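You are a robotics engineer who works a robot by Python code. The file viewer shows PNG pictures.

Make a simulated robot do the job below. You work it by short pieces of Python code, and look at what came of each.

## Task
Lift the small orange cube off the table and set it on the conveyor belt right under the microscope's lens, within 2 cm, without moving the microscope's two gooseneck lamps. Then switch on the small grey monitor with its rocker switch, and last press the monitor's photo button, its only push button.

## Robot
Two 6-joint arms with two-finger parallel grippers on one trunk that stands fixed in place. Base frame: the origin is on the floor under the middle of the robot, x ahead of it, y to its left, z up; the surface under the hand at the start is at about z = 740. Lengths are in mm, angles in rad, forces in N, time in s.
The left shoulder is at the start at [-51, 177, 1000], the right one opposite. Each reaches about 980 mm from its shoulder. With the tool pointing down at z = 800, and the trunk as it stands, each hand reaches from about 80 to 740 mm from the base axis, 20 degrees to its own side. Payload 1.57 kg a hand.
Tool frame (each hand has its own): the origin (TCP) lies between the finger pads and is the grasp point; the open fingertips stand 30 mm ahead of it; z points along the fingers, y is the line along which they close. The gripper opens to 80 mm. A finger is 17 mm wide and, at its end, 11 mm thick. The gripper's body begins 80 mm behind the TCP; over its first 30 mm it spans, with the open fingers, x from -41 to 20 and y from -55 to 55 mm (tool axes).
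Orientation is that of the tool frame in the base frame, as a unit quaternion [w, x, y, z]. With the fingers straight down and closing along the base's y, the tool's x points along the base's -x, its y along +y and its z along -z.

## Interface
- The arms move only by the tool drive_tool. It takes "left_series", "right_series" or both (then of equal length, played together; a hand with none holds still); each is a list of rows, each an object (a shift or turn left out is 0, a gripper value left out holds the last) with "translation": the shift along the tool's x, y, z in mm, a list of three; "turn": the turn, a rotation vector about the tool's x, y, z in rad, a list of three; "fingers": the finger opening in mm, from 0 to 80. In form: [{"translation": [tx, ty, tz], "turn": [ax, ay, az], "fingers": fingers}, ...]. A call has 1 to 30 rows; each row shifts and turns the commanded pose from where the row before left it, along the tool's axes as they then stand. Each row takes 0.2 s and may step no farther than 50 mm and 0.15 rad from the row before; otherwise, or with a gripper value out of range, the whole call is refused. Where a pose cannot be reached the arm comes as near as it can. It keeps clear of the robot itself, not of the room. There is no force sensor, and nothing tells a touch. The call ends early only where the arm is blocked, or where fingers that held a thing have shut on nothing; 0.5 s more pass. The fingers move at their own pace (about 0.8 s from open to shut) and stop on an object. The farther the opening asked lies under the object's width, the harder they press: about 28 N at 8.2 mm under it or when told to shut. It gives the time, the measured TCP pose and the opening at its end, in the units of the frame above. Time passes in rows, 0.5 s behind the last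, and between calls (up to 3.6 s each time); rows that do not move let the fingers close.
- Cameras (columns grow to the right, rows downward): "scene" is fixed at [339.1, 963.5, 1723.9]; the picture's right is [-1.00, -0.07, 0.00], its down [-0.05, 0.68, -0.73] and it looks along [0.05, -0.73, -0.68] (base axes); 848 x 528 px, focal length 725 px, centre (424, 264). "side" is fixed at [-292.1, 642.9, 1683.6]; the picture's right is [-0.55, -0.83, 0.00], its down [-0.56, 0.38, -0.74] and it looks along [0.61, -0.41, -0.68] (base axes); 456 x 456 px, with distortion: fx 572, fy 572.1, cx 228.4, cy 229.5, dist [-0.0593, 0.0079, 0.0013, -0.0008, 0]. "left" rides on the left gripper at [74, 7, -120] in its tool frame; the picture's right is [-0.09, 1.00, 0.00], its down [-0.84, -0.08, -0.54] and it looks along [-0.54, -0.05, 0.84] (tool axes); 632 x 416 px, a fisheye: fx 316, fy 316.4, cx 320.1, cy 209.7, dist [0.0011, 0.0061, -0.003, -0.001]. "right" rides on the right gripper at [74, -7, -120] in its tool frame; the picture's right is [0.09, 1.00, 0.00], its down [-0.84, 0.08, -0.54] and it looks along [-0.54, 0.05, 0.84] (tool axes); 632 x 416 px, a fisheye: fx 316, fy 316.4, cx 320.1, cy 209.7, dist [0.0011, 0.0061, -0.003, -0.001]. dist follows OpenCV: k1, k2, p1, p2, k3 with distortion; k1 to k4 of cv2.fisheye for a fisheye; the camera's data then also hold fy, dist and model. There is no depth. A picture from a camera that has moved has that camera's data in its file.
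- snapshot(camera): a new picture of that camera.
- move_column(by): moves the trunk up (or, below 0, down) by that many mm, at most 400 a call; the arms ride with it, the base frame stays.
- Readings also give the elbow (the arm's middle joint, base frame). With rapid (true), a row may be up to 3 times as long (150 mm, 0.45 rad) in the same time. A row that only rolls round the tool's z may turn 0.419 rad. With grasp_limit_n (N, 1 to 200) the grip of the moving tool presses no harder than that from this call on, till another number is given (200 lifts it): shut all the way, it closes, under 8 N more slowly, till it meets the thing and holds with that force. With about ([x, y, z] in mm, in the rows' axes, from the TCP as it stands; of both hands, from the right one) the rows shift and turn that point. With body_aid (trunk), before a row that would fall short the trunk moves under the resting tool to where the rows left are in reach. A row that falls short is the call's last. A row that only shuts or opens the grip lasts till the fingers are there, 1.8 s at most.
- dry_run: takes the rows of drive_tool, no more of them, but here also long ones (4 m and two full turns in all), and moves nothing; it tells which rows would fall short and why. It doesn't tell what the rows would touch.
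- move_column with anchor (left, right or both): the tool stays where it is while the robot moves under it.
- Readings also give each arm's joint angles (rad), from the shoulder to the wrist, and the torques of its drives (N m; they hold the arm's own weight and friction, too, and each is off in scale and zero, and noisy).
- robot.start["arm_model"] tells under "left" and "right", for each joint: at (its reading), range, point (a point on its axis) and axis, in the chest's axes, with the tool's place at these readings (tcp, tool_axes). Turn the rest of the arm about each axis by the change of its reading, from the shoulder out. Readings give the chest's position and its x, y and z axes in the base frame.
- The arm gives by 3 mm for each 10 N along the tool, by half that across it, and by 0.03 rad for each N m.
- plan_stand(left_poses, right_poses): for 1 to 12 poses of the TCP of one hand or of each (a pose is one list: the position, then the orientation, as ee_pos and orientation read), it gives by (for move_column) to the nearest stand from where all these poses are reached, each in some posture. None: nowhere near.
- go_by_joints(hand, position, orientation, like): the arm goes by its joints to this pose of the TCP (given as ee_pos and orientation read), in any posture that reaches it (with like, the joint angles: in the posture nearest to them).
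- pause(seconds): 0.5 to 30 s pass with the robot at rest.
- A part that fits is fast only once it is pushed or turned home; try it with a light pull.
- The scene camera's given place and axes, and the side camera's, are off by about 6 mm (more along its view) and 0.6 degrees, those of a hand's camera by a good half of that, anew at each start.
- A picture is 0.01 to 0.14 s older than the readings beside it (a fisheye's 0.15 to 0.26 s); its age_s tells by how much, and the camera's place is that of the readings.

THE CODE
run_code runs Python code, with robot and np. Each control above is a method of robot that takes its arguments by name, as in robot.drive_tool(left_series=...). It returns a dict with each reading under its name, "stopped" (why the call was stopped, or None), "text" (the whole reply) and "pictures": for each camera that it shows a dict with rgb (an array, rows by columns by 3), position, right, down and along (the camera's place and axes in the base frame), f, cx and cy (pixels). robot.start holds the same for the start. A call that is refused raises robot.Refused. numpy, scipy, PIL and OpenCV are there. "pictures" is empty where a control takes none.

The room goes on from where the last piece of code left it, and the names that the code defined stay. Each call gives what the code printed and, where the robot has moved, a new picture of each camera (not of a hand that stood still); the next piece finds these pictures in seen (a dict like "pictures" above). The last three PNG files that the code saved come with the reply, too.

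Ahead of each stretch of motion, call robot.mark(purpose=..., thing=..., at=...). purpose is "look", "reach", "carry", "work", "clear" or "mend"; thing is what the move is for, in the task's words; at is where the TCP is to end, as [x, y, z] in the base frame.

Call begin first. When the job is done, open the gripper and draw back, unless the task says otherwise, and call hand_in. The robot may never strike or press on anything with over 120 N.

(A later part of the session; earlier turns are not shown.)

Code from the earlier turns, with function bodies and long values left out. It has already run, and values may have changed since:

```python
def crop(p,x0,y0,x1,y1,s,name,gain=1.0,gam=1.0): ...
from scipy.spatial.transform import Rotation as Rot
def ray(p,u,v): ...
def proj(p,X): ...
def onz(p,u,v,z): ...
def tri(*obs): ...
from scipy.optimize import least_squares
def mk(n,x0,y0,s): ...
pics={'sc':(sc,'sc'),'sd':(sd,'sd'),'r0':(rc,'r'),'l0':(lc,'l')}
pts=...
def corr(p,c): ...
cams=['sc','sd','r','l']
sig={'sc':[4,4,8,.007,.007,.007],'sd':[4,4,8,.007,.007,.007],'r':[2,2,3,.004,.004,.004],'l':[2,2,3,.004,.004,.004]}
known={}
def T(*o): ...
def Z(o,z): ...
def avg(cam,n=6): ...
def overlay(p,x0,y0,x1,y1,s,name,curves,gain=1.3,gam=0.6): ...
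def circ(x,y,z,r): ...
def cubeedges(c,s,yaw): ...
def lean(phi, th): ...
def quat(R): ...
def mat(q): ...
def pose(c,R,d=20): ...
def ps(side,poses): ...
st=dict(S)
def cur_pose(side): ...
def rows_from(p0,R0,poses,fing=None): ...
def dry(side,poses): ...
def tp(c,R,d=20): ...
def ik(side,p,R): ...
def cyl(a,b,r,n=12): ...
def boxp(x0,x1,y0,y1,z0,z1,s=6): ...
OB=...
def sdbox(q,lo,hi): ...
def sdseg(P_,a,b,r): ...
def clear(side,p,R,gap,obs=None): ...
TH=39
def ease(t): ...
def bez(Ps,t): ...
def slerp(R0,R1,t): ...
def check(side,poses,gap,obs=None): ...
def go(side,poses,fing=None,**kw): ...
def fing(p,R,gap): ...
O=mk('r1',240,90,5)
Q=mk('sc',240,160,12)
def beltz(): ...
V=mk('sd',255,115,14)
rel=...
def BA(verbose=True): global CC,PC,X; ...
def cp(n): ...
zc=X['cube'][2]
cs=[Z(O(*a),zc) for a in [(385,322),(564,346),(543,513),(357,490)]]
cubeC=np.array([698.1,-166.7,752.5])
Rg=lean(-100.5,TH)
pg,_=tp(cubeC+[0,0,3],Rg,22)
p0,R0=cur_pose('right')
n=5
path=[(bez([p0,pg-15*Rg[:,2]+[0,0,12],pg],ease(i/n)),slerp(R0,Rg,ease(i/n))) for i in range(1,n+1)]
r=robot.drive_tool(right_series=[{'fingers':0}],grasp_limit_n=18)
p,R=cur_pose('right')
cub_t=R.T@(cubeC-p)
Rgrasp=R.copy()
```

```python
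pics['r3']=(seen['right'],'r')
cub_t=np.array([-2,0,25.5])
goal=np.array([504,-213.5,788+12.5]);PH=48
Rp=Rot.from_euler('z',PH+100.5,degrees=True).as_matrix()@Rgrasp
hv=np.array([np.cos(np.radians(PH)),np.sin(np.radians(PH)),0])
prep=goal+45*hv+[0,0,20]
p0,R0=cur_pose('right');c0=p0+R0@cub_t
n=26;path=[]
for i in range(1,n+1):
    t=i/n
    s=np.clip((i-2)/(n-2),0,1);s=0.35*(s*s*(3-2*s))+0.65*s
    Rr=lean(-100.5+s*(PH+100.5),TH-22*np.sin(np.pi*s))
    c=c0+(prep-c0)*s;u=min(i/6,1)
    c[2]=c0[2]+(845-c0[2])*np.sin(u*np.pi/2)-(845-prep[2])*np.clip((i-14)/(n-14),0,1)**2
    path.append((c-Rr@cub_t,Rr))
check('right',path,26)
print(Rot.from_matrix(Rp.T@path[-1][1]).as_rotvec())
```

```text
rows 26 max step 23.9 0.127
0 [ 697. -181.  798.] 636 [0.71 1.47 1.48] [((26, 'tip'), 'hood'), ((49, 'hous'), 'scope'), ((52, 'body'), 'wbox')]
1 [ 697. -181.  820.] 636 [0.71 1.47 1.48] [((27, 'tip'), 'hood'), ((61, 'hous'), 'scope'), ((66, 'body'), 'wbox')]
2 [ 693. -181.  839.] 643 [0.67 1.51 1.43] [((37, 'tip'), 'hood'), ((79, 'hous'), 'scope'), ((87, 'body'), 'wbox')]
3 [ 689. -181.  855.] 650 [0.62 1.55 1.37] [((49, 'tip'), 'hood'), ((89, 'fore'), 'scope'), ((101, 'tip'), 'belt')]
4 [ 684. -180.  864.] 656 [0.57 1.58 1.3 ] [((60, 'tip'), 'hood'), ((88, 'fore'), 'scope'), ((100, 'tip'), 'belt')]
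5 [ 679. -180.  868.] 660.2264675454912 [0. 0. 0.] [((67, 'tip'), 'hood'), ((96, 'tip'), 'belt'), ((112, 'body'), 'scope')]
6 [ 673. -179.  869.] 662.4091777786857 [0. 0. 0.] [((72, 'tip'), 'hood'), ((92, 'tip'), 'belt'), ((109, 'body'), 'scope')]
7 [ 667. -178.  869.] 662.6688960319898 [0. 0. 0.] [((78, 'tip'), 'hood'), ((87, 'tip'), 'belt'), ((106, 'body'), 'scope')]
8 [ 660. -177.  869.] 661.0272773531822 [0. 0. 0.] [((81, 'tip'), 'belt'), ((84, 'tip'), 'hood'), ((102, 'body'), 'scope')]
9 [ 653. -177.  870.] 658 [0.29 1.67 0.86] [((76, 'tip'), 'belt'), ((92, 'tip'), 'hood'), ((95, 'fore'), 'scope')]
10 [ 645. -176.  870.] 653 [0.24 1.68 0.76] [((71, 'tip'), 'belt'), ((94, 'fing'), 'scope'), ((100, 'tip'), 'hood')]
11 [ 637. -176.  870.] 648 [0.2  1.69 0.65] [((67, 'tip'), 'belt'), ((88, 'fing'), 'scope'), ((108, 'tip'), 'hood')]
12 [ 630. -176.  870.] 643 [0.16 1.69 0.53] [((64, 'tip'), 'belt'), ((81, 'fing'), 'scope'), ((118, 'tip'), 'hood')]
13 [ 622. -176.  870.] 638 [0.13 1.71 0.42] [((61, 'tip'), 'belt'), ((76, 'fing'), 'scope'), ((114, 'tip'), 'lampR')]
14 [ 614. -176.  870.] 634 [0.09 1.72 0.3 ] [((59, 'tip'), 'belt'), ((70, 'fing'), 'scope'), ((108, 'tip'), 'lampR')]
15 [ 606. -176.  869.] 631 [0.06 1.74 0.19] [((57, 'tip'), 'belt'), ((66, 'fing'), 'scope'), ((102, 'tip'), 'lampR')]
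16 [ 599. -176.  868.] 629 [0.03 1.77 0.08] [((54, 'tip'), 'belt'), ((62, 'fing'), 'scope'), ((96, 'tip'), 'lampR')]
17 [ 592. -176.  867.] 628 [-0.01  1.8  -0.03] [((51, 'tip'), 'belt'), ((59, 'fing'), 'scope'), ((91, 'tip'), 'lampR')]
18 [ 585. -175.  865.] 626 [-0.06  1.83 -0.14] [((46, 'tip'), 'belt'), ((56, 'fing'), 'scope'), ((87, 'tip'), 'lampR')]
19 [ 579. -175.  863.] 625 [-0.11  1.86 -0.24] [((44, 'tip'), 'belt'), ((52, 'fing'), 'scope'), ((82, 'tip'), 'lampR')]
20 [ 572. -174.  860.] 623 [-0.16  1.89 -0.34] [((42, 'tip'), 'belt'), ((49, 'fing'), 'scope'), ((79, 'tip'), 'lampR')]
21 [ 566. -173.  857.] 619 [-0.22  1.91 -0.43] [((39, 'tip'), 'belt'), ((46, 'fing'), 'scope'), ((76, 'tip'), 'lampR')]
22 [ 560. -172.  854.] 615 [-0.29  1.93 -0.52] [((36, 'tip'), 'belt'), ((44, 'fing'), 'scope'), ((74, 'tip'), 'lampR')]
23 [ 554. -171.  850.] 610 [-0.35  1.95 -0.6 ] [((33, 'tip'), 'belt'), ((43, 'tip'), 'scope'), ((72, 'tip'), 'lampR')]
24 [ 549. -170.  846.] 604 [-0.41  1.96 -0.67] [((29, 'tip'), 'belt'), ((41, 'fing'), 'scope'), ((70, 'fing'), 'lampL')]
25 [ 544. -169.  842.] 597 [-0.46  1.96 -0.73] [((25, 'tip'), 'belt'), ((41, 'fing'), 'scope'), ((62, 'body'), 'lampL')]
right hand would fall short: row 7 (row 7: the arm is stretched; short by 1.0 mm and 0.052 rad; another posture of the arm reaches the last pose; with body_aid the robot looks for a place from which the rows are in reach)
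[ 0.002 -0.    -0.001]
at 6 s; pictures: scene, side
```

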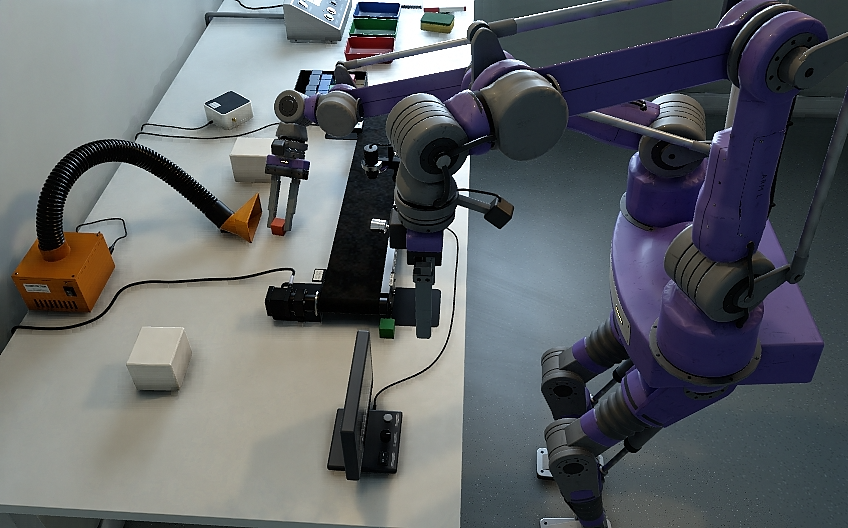

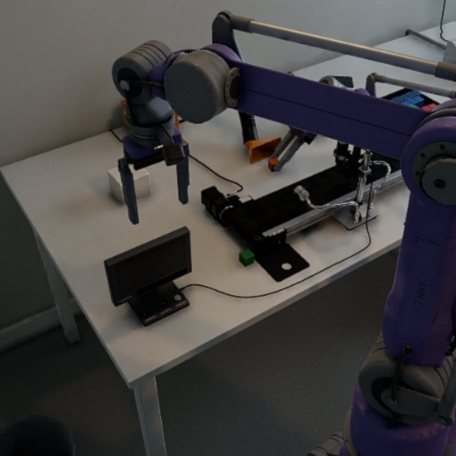

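```python
n=24;path=[]
for i in range(1,n+1):
    s=np.clip((i-2)/(n-2),0,1);s=0.35*(s*s*(3-2*s))+0.65*s
    Rr=lean(-100.5+s*(PH+100.5),TH-22*np.sin(np.pi*s))
    w=np.clip((i-1)/(n-1),0,1);w=1-(1-w)**1.45
    c=c0+(prep-c0)*w;u=min(i/6,1)
    c[2]=c0[2]+(840-c0[2])*np.sin(u*np.pi/2)-(840-prep[2])*np.clip((i-13)/(n-13),0,1)**2
    path.append((c-Rr@cub_t,Rr))
check('right',path,26)
```

```text
rows 24 max step 23.5 0.138
0 [ 697. -181.  796.] 636 [0.71 1.47 1.48] [((25, 'fing'), 'hood'), ((48, 'hous'), 'scope'), ((51, 'body'), 'wbox')]
1 [ 686. -182.  817.] 626 [0.71 1.48 1.47] [((36, 'tip'), 'hood'), ((55, 'hous'), 'scope'), ((64, 'body'), 'wbox')]
2 [ 678. -182.  836.] 629 [0.67 1.52 1.42] [((50, 'tip'), 'hood'), ((71, 'hous'), 'scope'), ((84, 'body'), 'wbox')]
3 [ 669. -182.  850.] 632 [0.61 1.56 1.35] [((64, 'tip'), 'hood'), ((81, 'tip'), 'belt'), ((84, 'hous'), 'scope')]
4 [ 660. -182.  860.] 635 [0.56 1.59 1.28] [((76, 'tip'), 'hood'), ((77, 'tip'), 'belt'), ((90, 'body'), 'scope')]
5 [ 652. -181.  863.] 637 [0.49 1.62 1.19] [((72, 'tip'), 'belt'), ((85, 'body'), 'scope'), ((86, 'tip'), 'hood')]
6 [ 644. -181.  864.] 636 [0.43 1.64 1.1 ] [((66, 'tip'), 'belt'), ((80, 'body'), 'scope'), ((95, 'tip'), 'hood')]
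7 [ 635. -180.  864.] 634 [0.37 1.66 1.  ] [((61, 'tip'), 'belt'), ((76, 'body'), 'scope'), ((103, 'tip'), 'hood')]
8 [ 627. -179.  864.] 631 [0.31 1.67 0.9 ] [((57, 'tip'), 'belt'), ((71, 'body'), 'scope'), ((112, 'tip'), 'hood')]
9 [ 619. -179.  865.] 626 [0.25 1.68 0.78] [((53, 'tip'), 'belt'), ((67, 'body'), 'scope'), ((111, 'fing'), 'lampR')]
10 [ 611. -178.  865.] 621 [0.2  1.69 0.66] [((51, 'tip'), 'belt'), ((62, 'fing'), 'scope'), ((104, 'fing'), 'lampR')]
11 [ 603. -178.  865.] 616 [0.16 1.69 0.54] [((49, 'tip'), 'belt'), ((56, 'fing'), 'scope'), ((98, 'fing'), 'lampR')]
12 [ 596. -178.  865.] 612 [0.13 1.71 0.42] [((48, 'tip'), 'belt'), ((51, 'fing'), 'scope'), ((92, 'fing'), 'lampR')]
13 [ 589. -178.  865.] 609 [0.09 1.72 0.29] [((47, 'fing'), 'scope'), ((47, 'tip'), 'belt'), ((87, 'fing'), 'lampR')]
14 [ 582. -178.  864.] 608 [0.05 1.75 0.16] [((44, 'fing'), 'scope'), ((45, 'tip'), 'belt'), ((82, 'tip'), 'lampR')]
15 [ 577. -178.  863.] 607 [0.02 1.78 0.04] [((42, 'fing'), 'scope'), ((44, 'tip'), 'belt'), ((78, 'tip'), 'lampR')]
16 [ 571. -177.  862.] 608 [-0.03  1.81 -0.08] [((41, 'fing'), 'scope'), ((43, 'tip'), 'belt'), ((75, 'tip'), 'lampR')]
17 [ 566. -176.  860.] 609 [-0.08  1.84 -0.19] [((40, 'fing'), 'scope'), ((41, 'tip'), 'belt'), ((72, 'tip'), 'lampR')]
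18 [ 561. -175.  858.] 609 [-0.14  1.88 -0.3 ] [((39, 'fing'), 'scope'), ((39, 'tip'), 'belt'), ((70, 'tip'), 'lampR')]
19 [ 557. -174.  855.] 609 [-0.2   1.91 -0.4 ] [((37, 'tip'), 'belt'), ((39, 'fing'), 'scope'), ((69, 'tip'), 'lampR')]
20 [ 553. -173.  852.] 607 [-0.27  1.93 -0.5 ] [((34, 'tip'), 'belt'), ((39, 'fing'), 'scope'), ((68, 'tip'), 'lampR')]
21 [ 549. -172.  849.] 604 [-0.34  1.95 -0.58] [((32, 'tip'), 'belt'), ((38, 'fing'), 'scope'), ((68, 'tip'), 'lampR')]
22 [ 546. -171.  845.] 601 [-0.4   1.96 -0.66] [((28, 'tip'), 'belt'), ((39, 'fing'), 'scope'), ((68, 'fing'), 'lampL')]
23 [ 544. -169.  842.] 597 [-0.46  1.96 -0.73] [((25, 'tip'), 'belt'), ((41, 'fing'), 'scope'), ((62, 'body'), 'lampL')]
every row is in reach
at 6 s; pictures: scene, side
```

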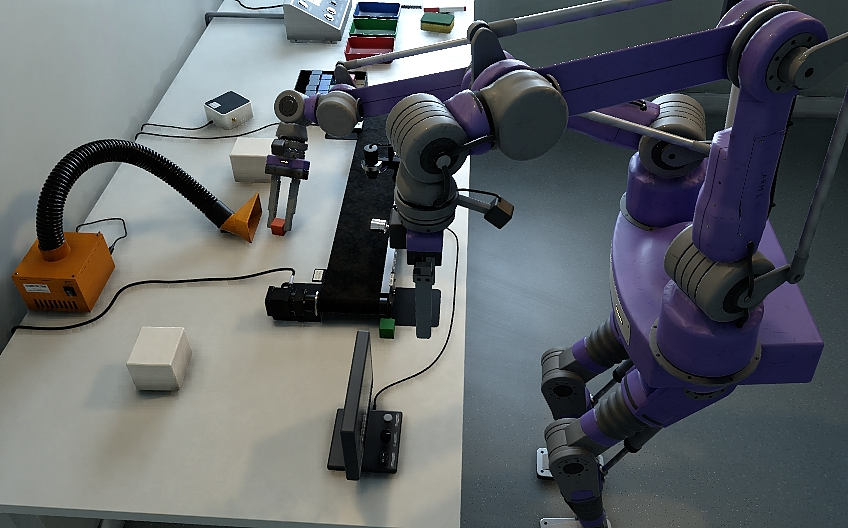

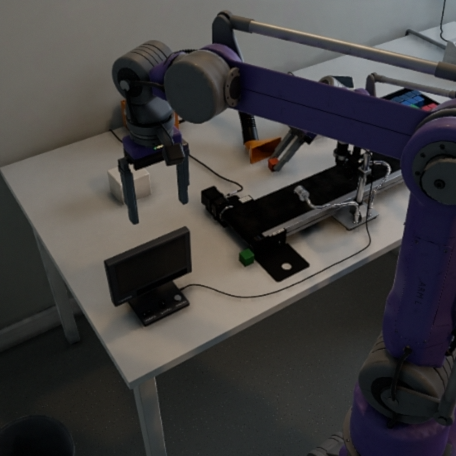

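```python
pgoal=goal-Rp@cub_t
robot.mark(purpose='carry',thing='small orange cube',at=[float(a) for a in pgoal])
r=go('right',path)
```

```text
t: 11.7
left_ee_pos: [364.2, 344.1, 1098.8]
left_orientation: [0.0, 0.0, 1.0, 0.0]
left_finger_gap: 80.0
left_joint angles: [0.428, -0.03, 0.0, 1.478, 0.056, 1.447, -0.431]
left_joint torques: [-0.15, -13.63, 0.29, -7.86, 0.01, 0.18, 0.01]
left_elbow: [-12.5, 172.4, 1341.7]
right_ee_pos: [543.5, -169.3, 838.7]
right_orientation: [-0.304, -0.383, 0.861, -0.137]
right_finger_gap: 25.3
right_joint angles: [-0.162, 0.977, 0.0, 1.854, -0.463, 1.962, -0.733]
right_joint torques: [-0.11, -25.68, 0.42, -13.17, -0.36, 0.63, 0.04]
right_elbow: [255.2, -130.5, 1154.3]
right joints allow a turn about the tool's z of: [3.665, -2.269]
trunk travel left (down, up): [-282.0, 46.0]
chest position: [-79.8, -0.7, 1004.5]
chest axes: [[0.9907, 0.0, -0.1357], [0.0, 1.0, 0.0001], [0.1357, -0.0001, 0.9907]]
stopped None err [-0.3 -0.  -2.9] [ 0.003 -0.     0.002]
at 12 s; pictures: scene, right, side
```

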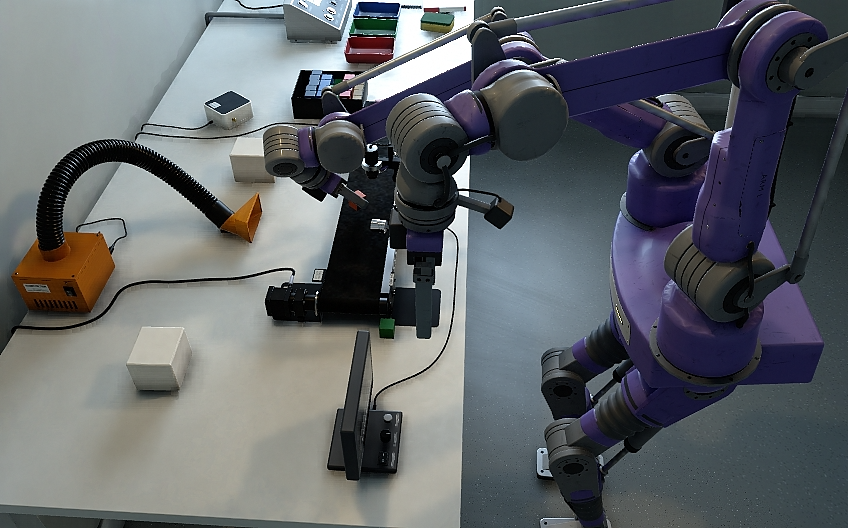

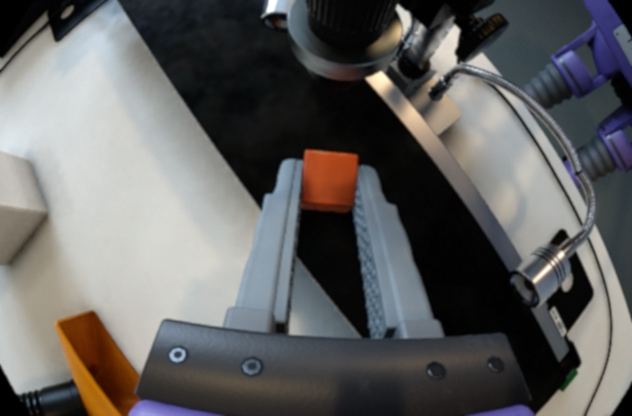

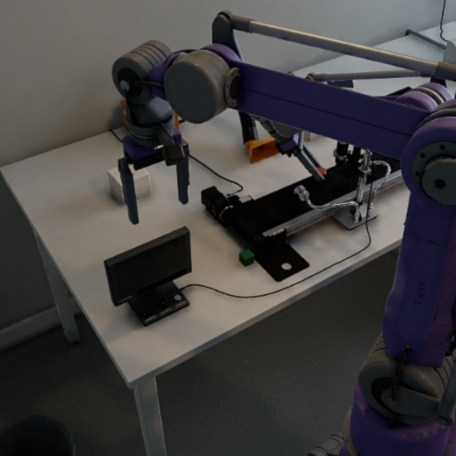

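```python
pics['r4']=(seen['right'],'r')
lx,ly=504,-213.5
def ln(a,b): return np.linspace(a,b,40)
def scopecurves(lx,ly): return [(circ(lx,ly,925.8,15),(255,0,0)),(circ(lx,ly,892,20.5),(0,255,0)),(circ(lx,ly,882,20.5),(0,255,0)),(circ(lx,ly,858,10),(255,255,0)),(circ(lx,ly,788,20),(255,0,255))]
cur=scopecurves(lx,ly)+[(ln([569.7,-450,788],[569.7,0,788]),(0,255,255)),(ln([464.5,-300,788],[464.5,40,788]),(0,255,255))]
overlay(cp('r4'),200,0,500,260,4,'a.png',cur,1.5,0.55)
crop(seen['right'],250,0,450,130,6,'b.png',1.8,0.5)
crop(seen['scene'],290,110,410,240,9,'c.png',1.3,0.6)
```

```text
at 12 s; pictures: a.png, b.png, c.png
```

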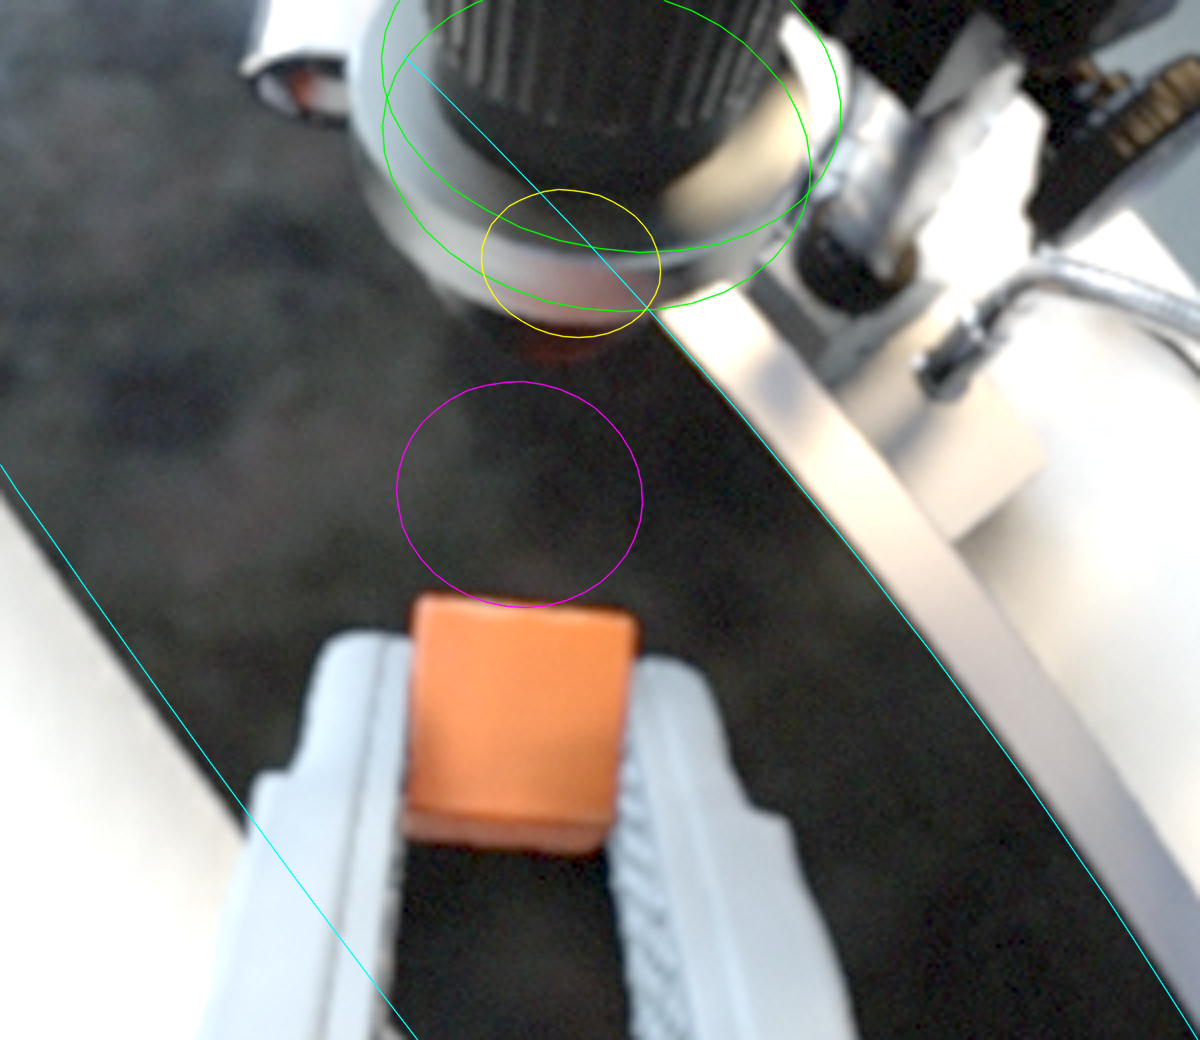

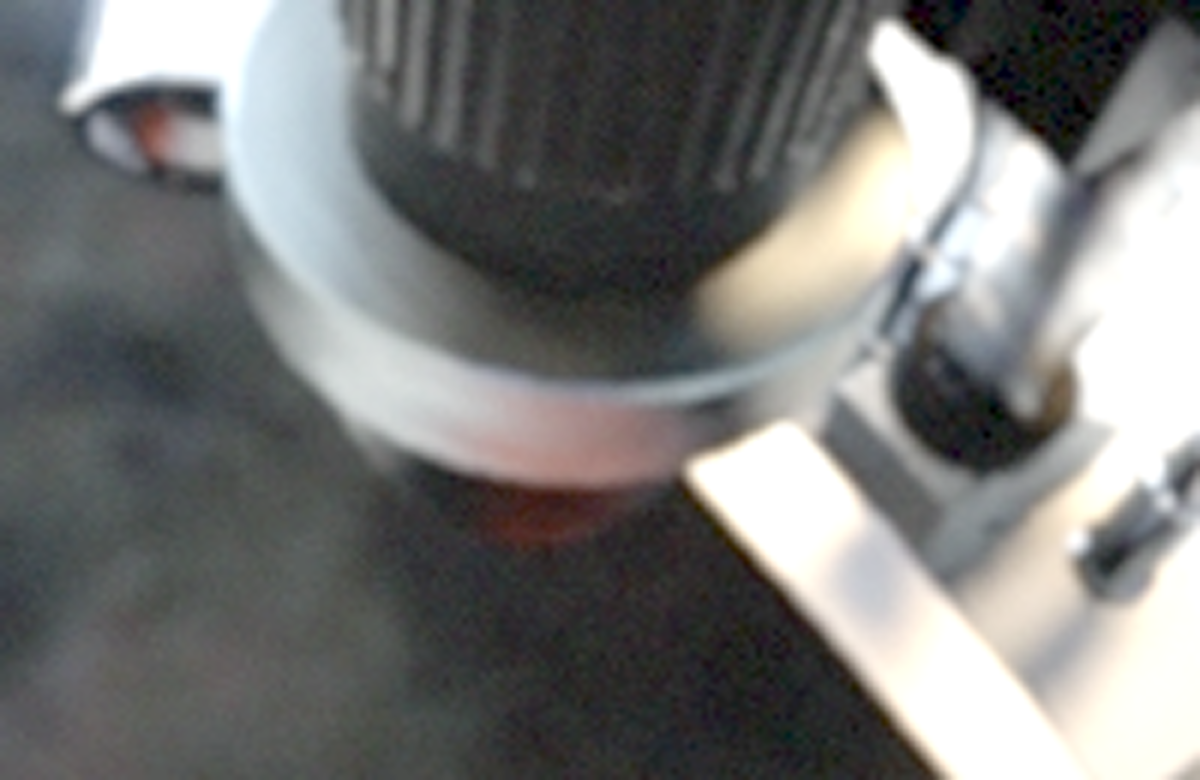

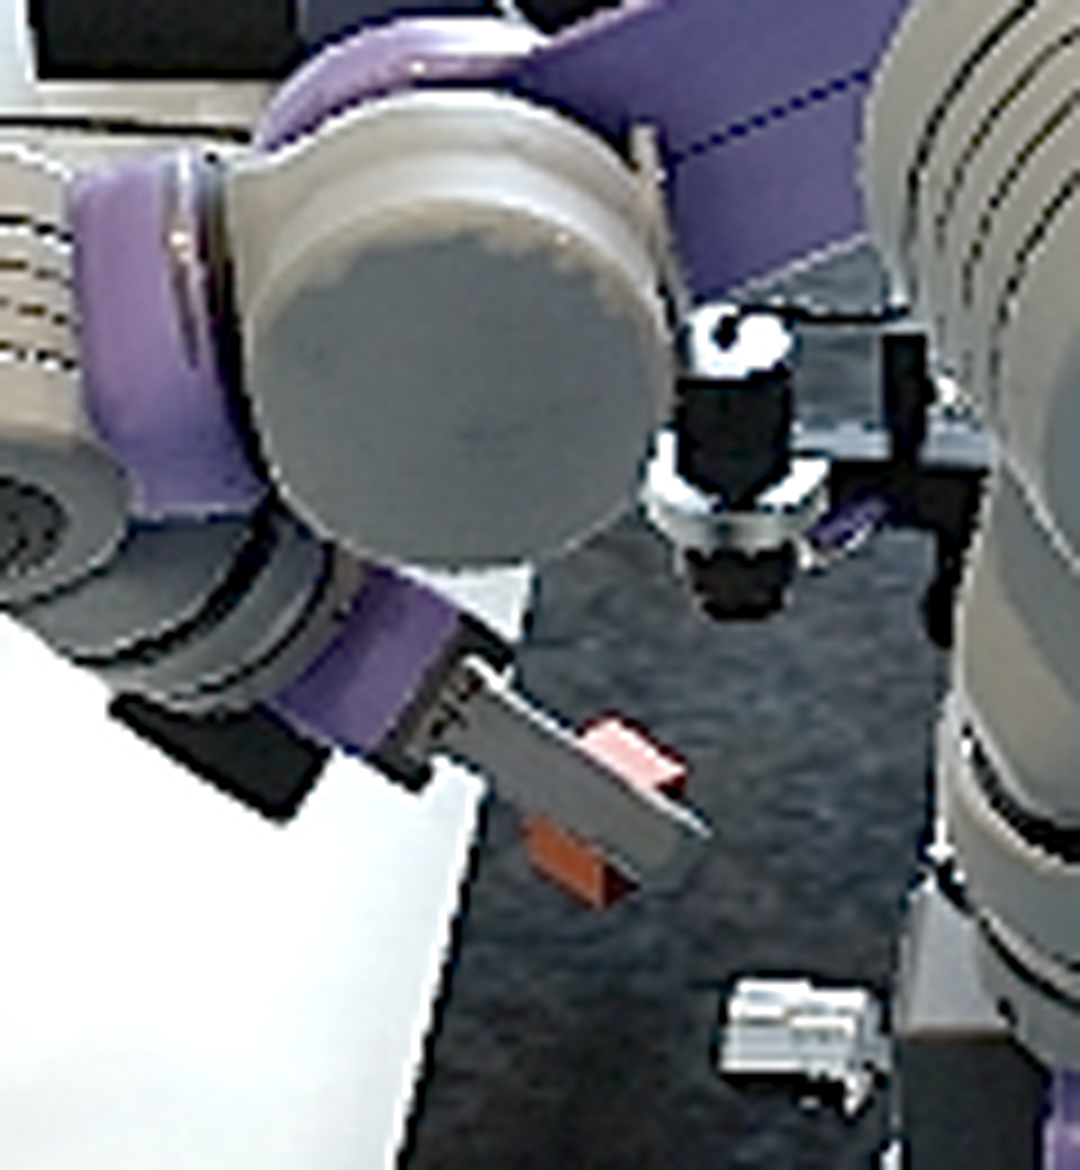

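```python
crop(seen['right'],0,0,200,200,5,'a.png',1.3,0.7)
crop(seen['right'],430,180,632,400,5,'b.png',1.5,0.6)
crop(seen['right'],20,240,380,416,3,'c.png',1.5,0.7)
W=mk('r4',250,0,6);Y=mk('r4',200,0,4)
ring=[(225,100),(240,200),(330,305),(470,372),(600,390),(740,378),(850,320),(950,210),(975,120)]
for z in (888,892,896):
    q=np.array([Z(W(*a),z)[:2] for a in ring])
    s=least_squares(lambda x:np.hypot(*(q-x[:2]).T)-x[2],[504,-213,20]);print(z,s.x,s.fun.std())
for z in (785,788,791,794):
    print(z,'far',Z(Y(0,497),z),Z(Y(240,833),z),Z(('r4',330,296),z),'near',Z(Y(660,318),z),Z(Y(1000,748),z),Z(Y(1195,1025),z))
```

```text
888 [ 501.979 -217.825   23.495] 0.6570439436837832
892 [ 504.715 -215.37    22.456] 0.6243654320517045
896 [ 507.46  -212.875   21.392] 0.6195826644252428
785 far [ 572.9 -267.7  785. ] [ 572.6 -195.9  785. ] [ 570.9 -126.   785. ] near [ 462.4 -226.5  785. ] [ 463.3 -131.6  785. ] [461.8 -69.4 785. ]
788 far [ 572.8 -266.1  788. ] [ 572.4 -195.3  788. ] [ 570.8 -126.5  788. ] near [ 463.9 -225.5  788. ] [ 464.8 -132.1  788. ] [463.4 -70.9 788. ]
791 far [ 572.6 -264.4  791. ] [ 572.3 -194.8  791. ] [ 570.7 -127.1  791. ] near [ 465.5 -224.5  791. ] [ 466.4 -132.6  791. ] [465.  -72.3 791. ]
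794 far [ 572.5 -262.8  794. ] [ 572.2 -194.3  794. ] [ 570.6 -127.6  794. ] near [ 467.1 -223.5  794. ] [ 467.9 -133.   794. ] [466.6 -73.7 794. ]
at 12 s; pictures: a.png, b.png, c.png
```

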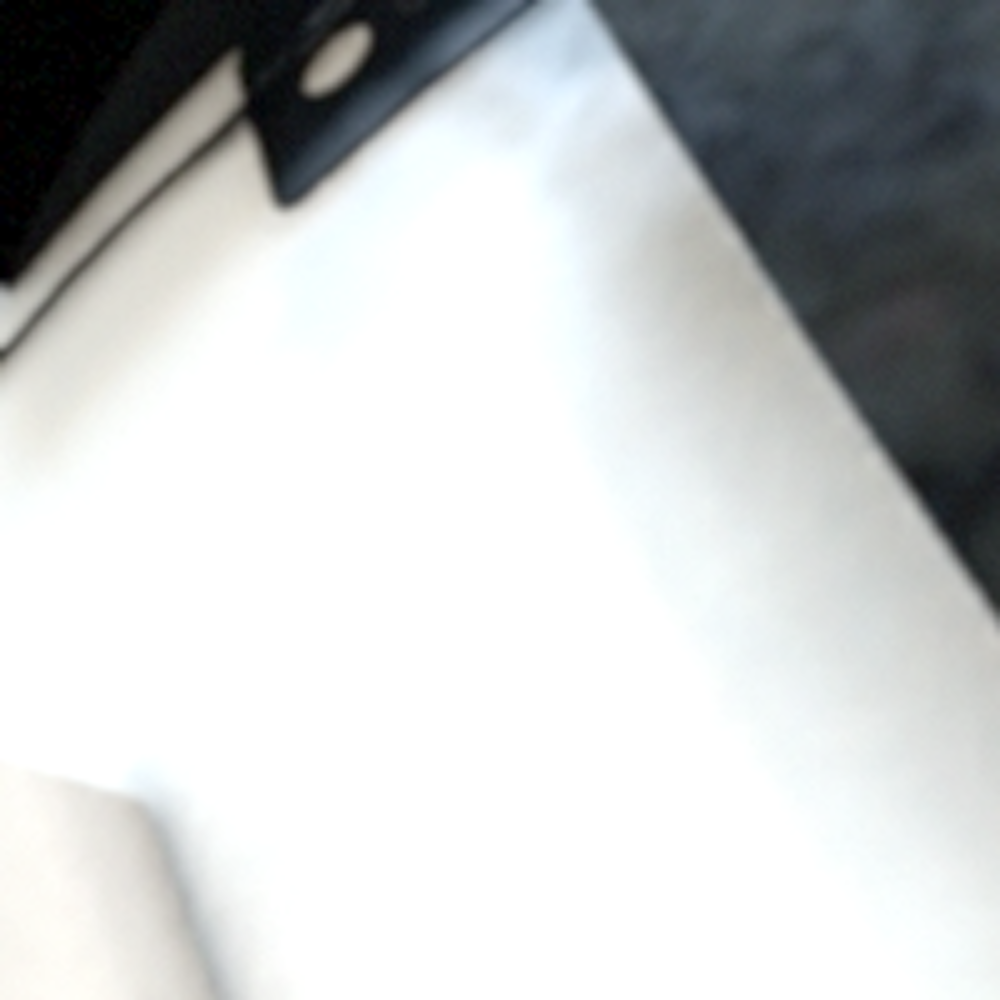

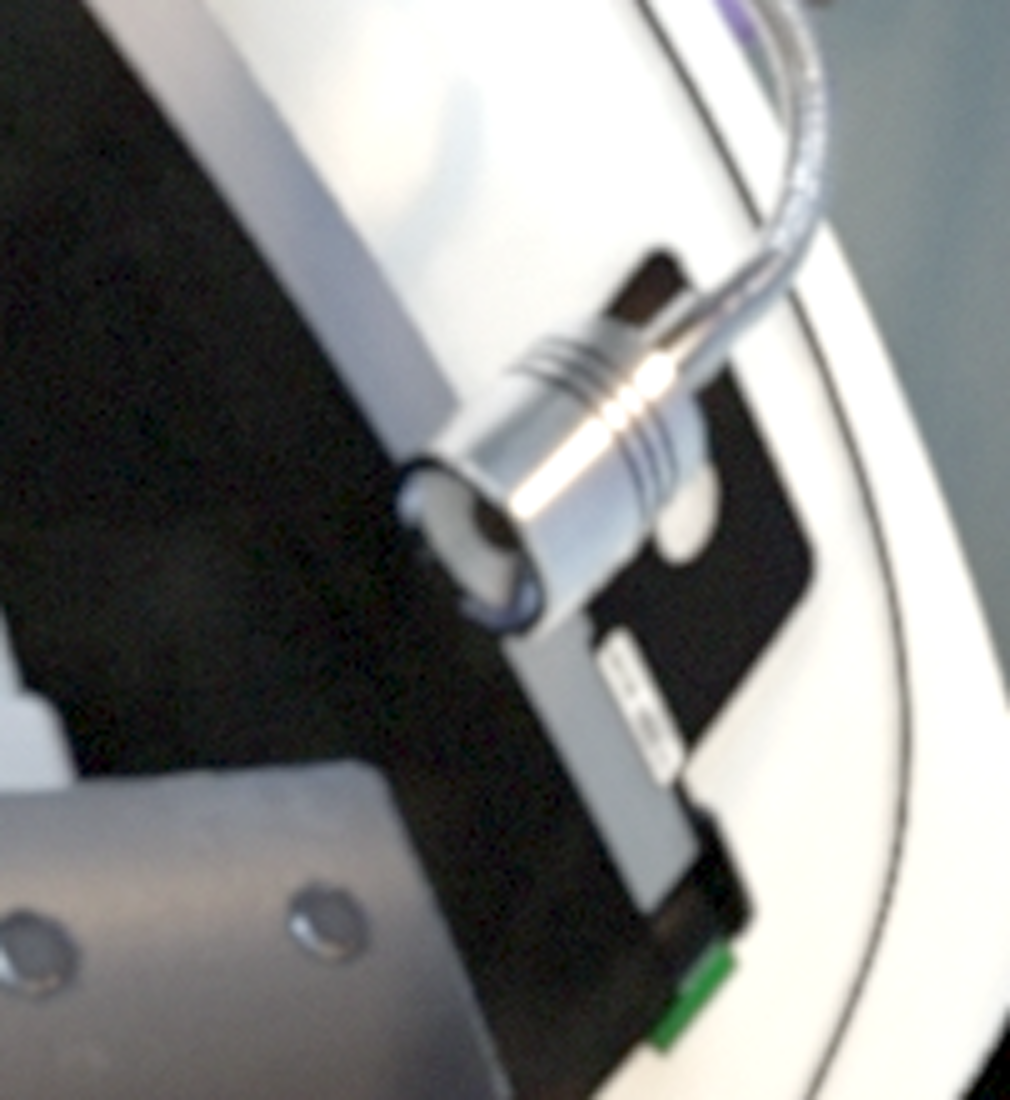

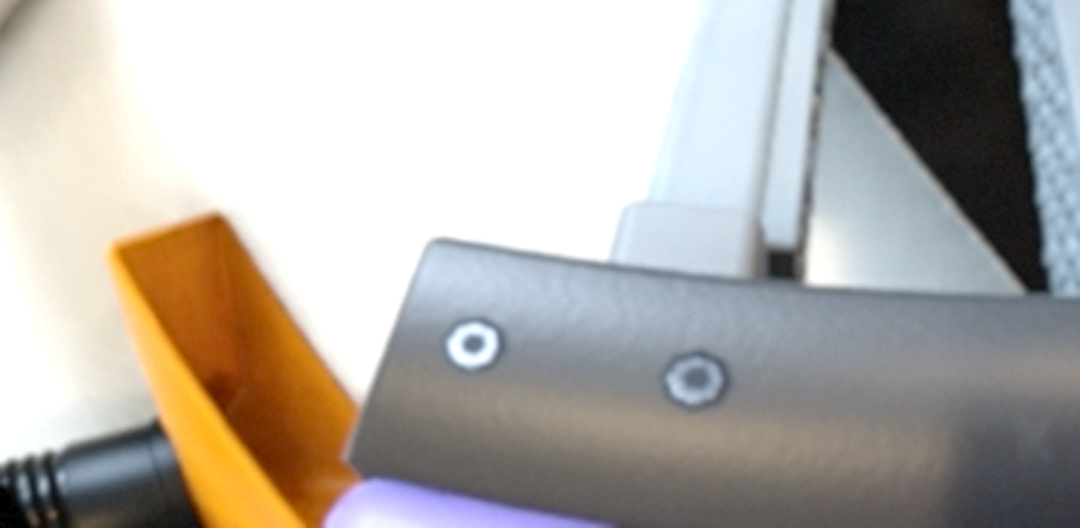

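```python
a4=mk('r4',0,0,5);b4=mk('r4',430,180,5);c4=mk('r4',20,240,3)
pts['plateFar'].append(a4(283,210));pts['railend_in'].append(b4(647,915));pts['lampLf'].append(b4(468,546))
pts['hoodTR'].append(c4(108,246));pts['hoodBR'].append(c4(219,211));pts['mbaseL'].append(Y(1047,462))
pts['hoodTR'].append(('r3',475,296));pts['hoodTL'].append(('r3',437,68));pts['hoodBL'].append(('r3',403.5,110));pts['hoodBR'].append(('r3',426,285))
BA();beltz()
for z in (785,788,791,794):
    print(z,'far',Z(Y(0,497),z),Z(Y(240,833),z),Z(c4(930,175),z),'near',Z(Y(660,318),z),Z(Y(1000,748),z),Z(Y(1195,1025),z))
for z in (888,892,896):
    q=np.array([Z(W(*a),z)[:2] for a in ring])
    s=least_squares(lambda x:np.hypot(*(q-x[:2]).T)-x[2],[504,-213,20]);print(z,s.x,s.fun.std())
```

```text
cost 69.31664772887517
sc [ 7.442  3.427 -5.821] [1.697 6.416 2.937]
sd [-1.4   -1.375 -4.791] [-2.412  1.318 -6.845]
r [-4.145 -0.811  0.652] [ 2.491 -0.658 -4.954]
l [-0.874 -1.381  2.636] [ 4.789 -3.686  3.044]
r0 [-0.275  0.015  0.145] [-1.369 -0.85  -0.798]
l0 [-0.077 -0.118  0.097] [ 1.063 -0.856  0.723]
r1 [-0.523 -0.662 -0.987] [  4.438  -0.717 -12.743]
r2 [ 0. -0.  0.] [ 0. -0.  0.]
r3 [0.55  0.505 2.004] [-1.104  0.345 -0.033]
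r4 [-0.012  0.028 -0.407] [-0.017  1.066  8.007]
cube [ 697.5 -165.9  765.7] [('sc', 0.2), ('sd', 0.5), ('r0', 0.3), ('r1', 0.0)] 
green [446.7  99.9 765.8] [('sc', 0.3), ('sd', 0.4), ('r0', 0.4), ('l0', 0.8)] 
hole [384.2  33.  741.1] [('sd', 0.2), ('r0', 0.2), ('l0', 0.2)] [384.2  33.    0.1]
hoodTR [ 751.2 -226.   792.8] [('sc', 0.2), ('sd', 0.2), ('r0', 0.9), ('l0', 0.2), ('r4', 0.2), ('r3', 0.3)] 
hoodTL [ 750.7 -125.3  793.1] [('sc', 1.5), ('sd', 0.3), ('r0', 0.2), ('l0', 1.1), ('r1', 1.1), ('r3', 0.8)] 
hoodBL [ 749.5 -125.4  744.3] [('sc', 0.7), ('sd', 0.4), ('r0', 0.2), ('l0', 0.6), ('r1', 0.7), ('r3', 0.4)] 
hoodBR [ 748.9 -226.4  743.8] [('sc', 0.7), ('sd', 0.5), ('r0', 0.4), ('l0', 0.7), ('r4', 0.4), ('r3', 0.7)] 
button [427.5 292.9 755.7] [('sc', 0.1), ('l0', 0.4), ('sd', 0.2), ('r0', 0.4)] 
baseFR [406.3 277.4 749.3] [('sc', 0.0), ('l0', 0.2), ('sd', 0.3), ('r0', 0.3)] 
baseFL [406.7 381.9 749.7] [('sc', 0.6), ('l0', 0.5), ('sd', 0.4), ('r0', 0.4)] 
monTLf [457.1 419.4 900.5] [('sc', 0.2), ('l0', 0.1), ('sd', 0.5)] 
monTLb [473.7 419.5 899.5] [('sc', 0.2), ('l0', 0.2), ('sd', 0.2)] 
monTRf [456.7 240.1 900.5] [('sc', 0.1), ('sd', 0.4), ('r0', 0.3)] 
monTRb [473.  240.1 899.8] [('sc', 0.7), ('sd', 0.4), ('r0', 0.4)] 
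rockI [427.8 361.8 755.2] [('sc', 0.1), ('l0', 0.3), ('sd', 0.5)] 
rockO [427.8 371.5 753.9] [('sc', 0.2), ('l0', 0.2), ('sd', 0.5)] 
scopetop [ 503.8 -212.9  926.2] [('sc', 0.3), ('r0', 0.0), ('l0', 0.4)] 
label [583.1  10.8 791.5] [('sc', 0.3), ('sd', 0.2), ('r0', 0.0), ('l0', 0.5)] 
plateFar [ 661.3 -521.2  741.1] [('sc', 0.8), ('r0', 1.0), ('r4', 0.8)] 
gold [ 889.5 -551.2  764.6] [('sc', 0.2), ('r0', 0.1), ('l0', 0.4)] 
mbaseL [ 392.9 -164.3  750.8] [('sd', 0.4), ('r0', 1.0), ('l0', 1.0), ('r4', 0.4)] 
railend_in [464.2  48.9 789.5] [('sc', 1.6), ('sd', 0.5), ('r0', 0.8), ('l0', 0.5), ('r4', 0.7)] 
fL [ 364.9  395.9 1068.2] [('sc', 0.3)] [ 0.7  0.7 -0.5]
fL2 [ 364.   390.  1068.4] [('sd', 0.1)] [-0.2  0.3 -0.3]
fL3 [ 364.   298.5 1068.6] [('sd', 0.1)] [-0.2 -0.2 -0.1]
lampLf [493.1 -73.9 846.8] [('sc', 0.4), ('r1', 0.9), ('r0', 0.7), ('r4', 1.0)] 
fR1 [ 713.8 -181.7  813.4] [('sc', 0.1), ('r1', 0.6), ('sd', 0.5)] [-0.3 -0.   0.6]
fR2 [ 667.1 -174.9  813.3] [('sc', 0.3), ('r1', 0.9)] [-0.6  0.   0.3]
785 far [570.3 571.3 570.7 571.5 573.  570.7 568.4 567.9] near [467.9 467.5 465.2 463.4 462.  458.3]
788 far [569.6 570.5 569.1 569.9 570.1 568.7 570.1 569.6] near [467.1 466.7 462.7 463.  465.4 461.7]
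791 far [568.8 569.7 567.6 568.4 567.3 566.8 571.8 571.4] near [466.3 465.9 460.2 462.6 468.8 465.1]
794 far [568.  569.  566.  566.8 564.4 564.8 573.5 573.1] near [465.5 465.1 457.6 462.2 472.2 468.6]
785 far [ 571.4 -267.3  785. ] [ 571.8 -195.8  785. ] [ 571.7 -125.4  785. ] near [ 461.7 -225.3  785. ] [ 463.5 -130.9  785. ] [462.7 -68.9 785. ]
788 far [ 571.3 -265.7  788. ] [ 571.6 -195.3  788. ] [ 571.6 -126.   788. ] near [ 463.3 -224.3  788. ] [ 465.1 -131.3  788. ] [464.3 -70.3 788. ]
791 far [ 571.2 -264.   791. ] [ 571.5 -194.8  791. ] [ 571.5 -126.5  791. ] near [ 464.9 -223.4  791. ] [ 466.7 -131.8  791. ] [465.8 -71.7 791. ]
794 far [ 571.1 -262.4  794. ] [ 571.4 -194.3  794. ] [ 571.3 -127.1  794. ] near [ 466.5 -222.4  794. ] [ 468.2 -132.3  794. ] [467.4 -73.2 794. ]
888 [ 501.765 -216.805   23.254] 0.6492484776936039
892 [ 504.524 -214.408   22.245] 0.6535993960757525
896 [ 507.252 -211.961   21.22 ] 0.6024561168124759
at 12 s; pictures: none, as the robot has not moved
```

```python
goal=np.array([504.8,-213.2,800]);pgoal=goal-Rp@cub_t
p0,R0=cur_pose('right');n=7
path=[(bez([p0,pgoal+[3,3,13],pgoal],1-(1-i/n)**1.4),slerp(R0,Rp,i/n)) for i in range(1,n+1)]
for a in path[-3:]: print(clear('right',*a,26),ik('right',*a)['q'])
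robot.mark(purpose='carry',thing='small orange cube',at=[float(a) for a in pgoal])
r=go('right',path)
p,R=cur_pose('right');print('cube',p+R@cub_t)
```

```text
{'scope': (17, 'fing'), 'lampL': (41, 'body'), 'lampR': (36, 'tip'), 'belt': (9, 'tip'), 'hood': (154, 'body'), 'wbox': (184, 'body')} [ 0.121  0.899  1.988 -0.476  1.946 -0.772]
{'scope': (17, 'fing'), 'lampL': (41, 'body'), 'lampR': (36, 'tip'), 'belt': (6, 'tip'), 'hood': (154, 'body'), 'wbox': (183, 'body')} [ 0.119  0.9    1.996 -0.476  1.945 -0.774]
{'scope': (18, 'fing'), 'lampL': (40, 'body'), 'lampR': (36, 'tip'), 'belt': (4, 'tip'), 'hood': (154, 'body'), 'wbox': (182, 'body')} [ 0.118  0.902  2.001 -0.476  1.945 -0.775]
t: 13.3
left_ee_pos: [364.0, 344.7, 1098.6]
left_orientation: [0.0, 0.0, 1.0, 0.0]
left_finger_gap: 80.0
left_joint angles: [0.428, -0.03, 0.0, 1.48, 0.056, 1.447, -0.431]
left_joint torques: [0.22, -13.67, -0.25, -7.56, 0.0, 0.2, 0.05]
left_elbow: [-12.9, 173.3, 1340.7]
right_ee_pos: [516.0, -201.0, 824.8]
right_orientation: [-0.305, -0.382, 0.862, -0.136]
right_finger_gap: 25.3
right_joint angles: [-0.119, 0.901, 0.0, 1.99, -0.478, 1.944, -0.773]
right_joint torques: [0.95, -22.27, 0.57, -7.56, 0.13, 0.4, 0.06]
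right_elbow: [245.5, -147.6, 1175.7]
right joints allow a turn about the tool's z of: [3.665, -2.094]
trunk travel left (down, up): [-282.0, 46.0]
chest position: [-79.9, -0.2, 1004.6]
chest axes: [[0.9908, 0.0, -0.1354], [0.0, 1.0, -0.0004], [0.1354, 0.0004, 0.9908]]
stopped None err [1.5 1.5 3.7] [ 0.001 -0.     0.002]
cube [ 506.291 -211.764  803.726]
at 13 s; pictures: scene, right, side
```

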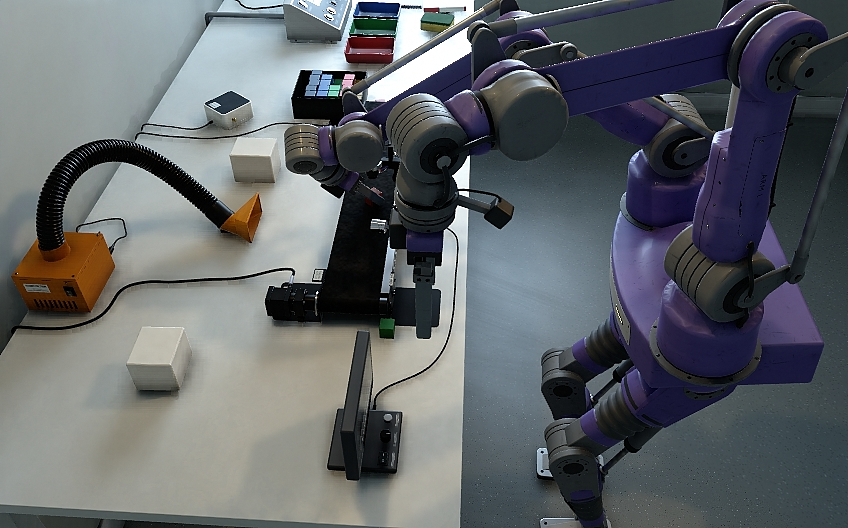

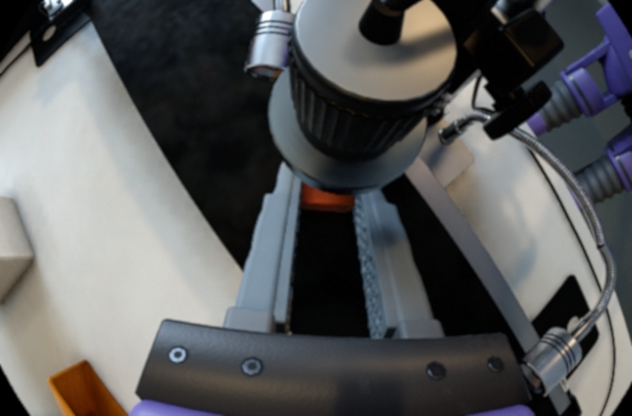

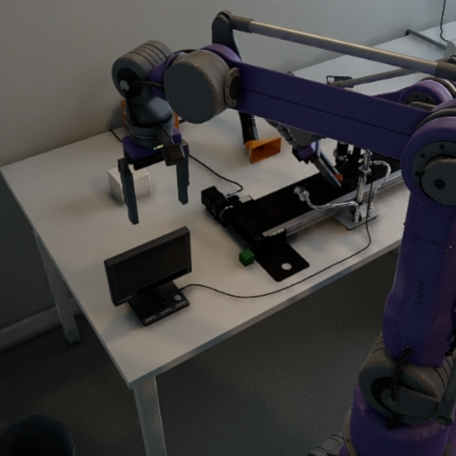

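```python
pics['r5']=(seen['right'],'r')
overlay(cp('r5'),220,0,500,240,4,'a.png',scopecurves(504.5,-213.5),1.5,0.6)
p0,R0=cur_pose('right');n=9
pend=np.array([590,-125,915.]);Rend=lean(PH,28)
path=[(bez([p0,p0+70*hv+[0,0,45],pend],ease(i/n)),slerp(R0,Rend,(i/n)**2)) for i in range(1,n+1)]
check('right',path,44)
print(clear('right',p0,R0,44))
```

```text
rows 9 max step 19.7 0.04
0 [ 523. -194.  831.] 572 [-0.47  1.95 -0.76] [((15, 'tip'), 'belt'), ((25, 'fing'), 'scope'), ((42, 'tip'), 'lampR')]
1 [ 532. -184.  840.] 582 [-0.46  1.95 -0.75] [((24, 'tip'), 'belt'), ((29, 'fing'), 'scope'), ((53, 'tip'), 'lampR')]
2 [ 542. -173.  851.] 593 [-0.45  1.95 -0.73] [((35, 'tip'), 'belt'), ((36, 'tip'), 'scope'), ((58, 'fing'), 'lampL')]
3 [ 553. -161.  864.] 604 [-0.43  1.94 -0.72] [((42, 'tip'), 'scope'), ((46, 'tip'), 'belt'), ((57, 'fing'), 'lampL')]
4 [ 563. -151.  876.] 614 [-0.41  1.93 -0.7 ] [((50, 'tip'), 'scope'), ((59, 'tip'), 'belt'), ((60, 'fing'), 'lampL')]
5 [ 572. -142.  888.] 623 [-0.39  1.91 -0.69] [((58, 'tip'), 'scope'), ((63, 'tip'), 'lampL'), ((71, 'tip'), 'belt')]
6 [ 580. -134.  899.] 629 [-0.37  1.89 -0.68] [((67, 'tip'), 'lampL'), ((67, 'tip'), 'scope'), ((81, 'tip'), 'belt')]
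7 [ 586. -129.  908.] 633 [-0.35  1.86 -0.67] [((72, 'tip'), 'lampL'), ((76, 'tip'), 'scope'), ((90, 'tip'), 'belt')]
8 [ 590. -125.  915.] 634 [-0.32  1.83 -0.67] [((76, 'tip'), 'lampL'), ((82, 'tip'), 'scope'), ((97, 'tip'), 'belt')]
every row is in reach
{'scope': (22, 'fing'), 'lampL': (41, 'body'), 'lampR': (36, 'tip'), 'belt': (8, 'tip'), 'hood': (154, 'body'), 'wbox': (184, 'body')}
at 13 s; pictures: scene, side, a.png
```

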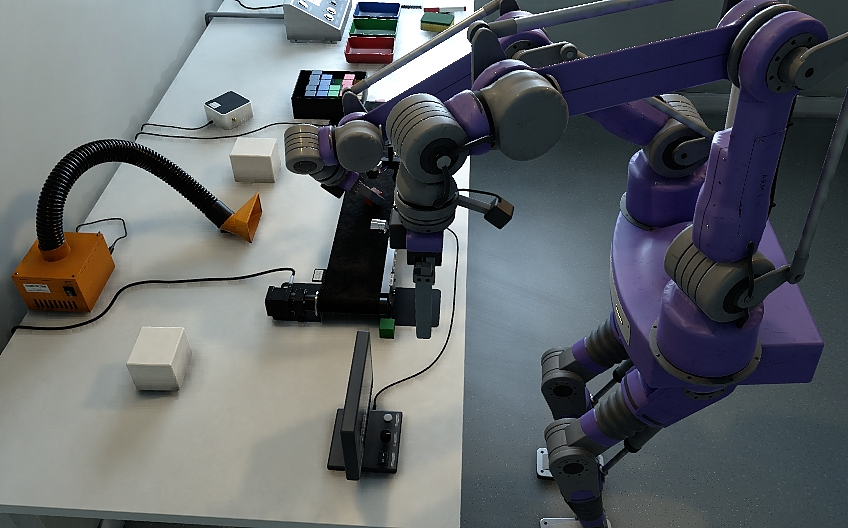

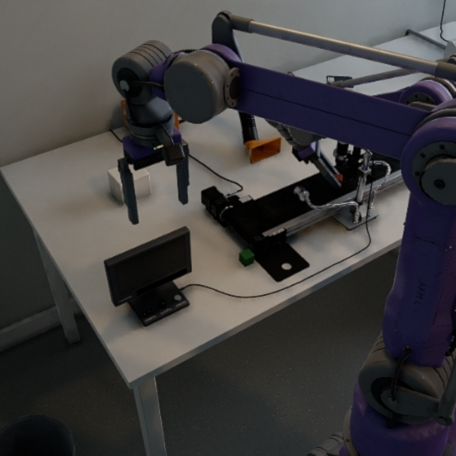

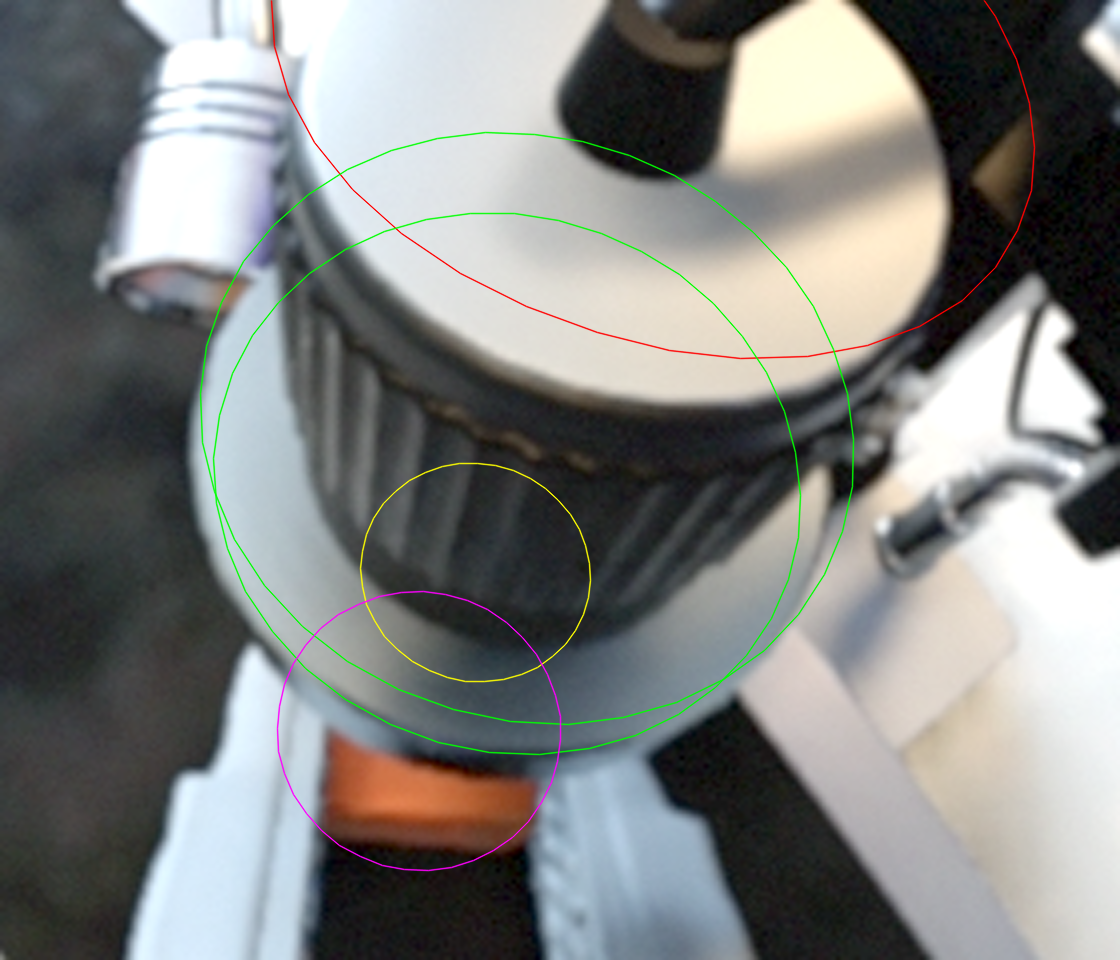

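```python
n=10;pend=np.array([590,-120,950.]);Rend=lean(PH,24)
path=[(bez([p0,p0+80*hv+[0,0,50],pend],ease(i/n)),slerp(R0,Rend,(i/n)**2)) for i in range(1,n+1)]
print([ik('right',*a)['d'] for a in path],[min(clear('right',*a,44 if i<6 else 80).values()) for i,a in enumerate(path)])
assert max(ik('right',*a)['d'] for a in path)<642
robot.mark(purpose='clear',thing='small orange cube',at=[float(a) for a in pend])
r=robot.drive_tool(right_series=[{'fingers':44}]+rows_from(p0,R0,path,[None]*6+[80]*4));st.update(r);print(r['text'],r['stopped'])
```

```text
[572, 581, 592, 602, 612, 621, 628, 632, 634, 633] [(15, 'tip'), (24, 'tip'), (35, 'tip'), (40, 'tip'), (47, 'tip'), (56, 'tip'), (53, 'tip'), (62, 'tip'), (73, 'tip'), (81, 'tip')]
t: 16.5
left_ee_pos: [364.3, 344.2, 1098.7]
left_orientation: [0.0, 0.0, 1.0, 0.0]
left_finger_gap: 80.0
left_joint angles: [0.428, -0.028, 0.0, 1.48, 0.056, 1.447, -0.431]
left_joint torques: [0.34, -13.53, 0.11, -8.0, 0.0, 0.12, 0.04]
left_elbow: [-12.9, 173.3, 1340.7]
right_ee_pos: [588.3, -121.4, 948.2]
right_orientation: [-0.19, -0.397, 0.894, -0.083]
right_finger_gap: 80.1
right_joint angles: [-0.176, 0.895, 0.0, 1.484, -0.276, 1.77, -0.665]
right_joint torques: [-0.12, -25.92, 0.51, -14.34, -0.15, 0.36, 0.05]
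right_elbow: [239.8, -129.7, 1178.8]
right joints allow a turn about the tool's z of: [3.665, -2.269]
trunk travel left (down, up): [-282.0, 46.0]
chest position: [-79.8, -0.6, 1004.5]
chest axes: [[0.9907, 0.0, -0.1358], [0.0, 1.0, 0.0], [0.1358, 0.0, 0.9907]] None
at 16 s; pictures: scene, right, side
```

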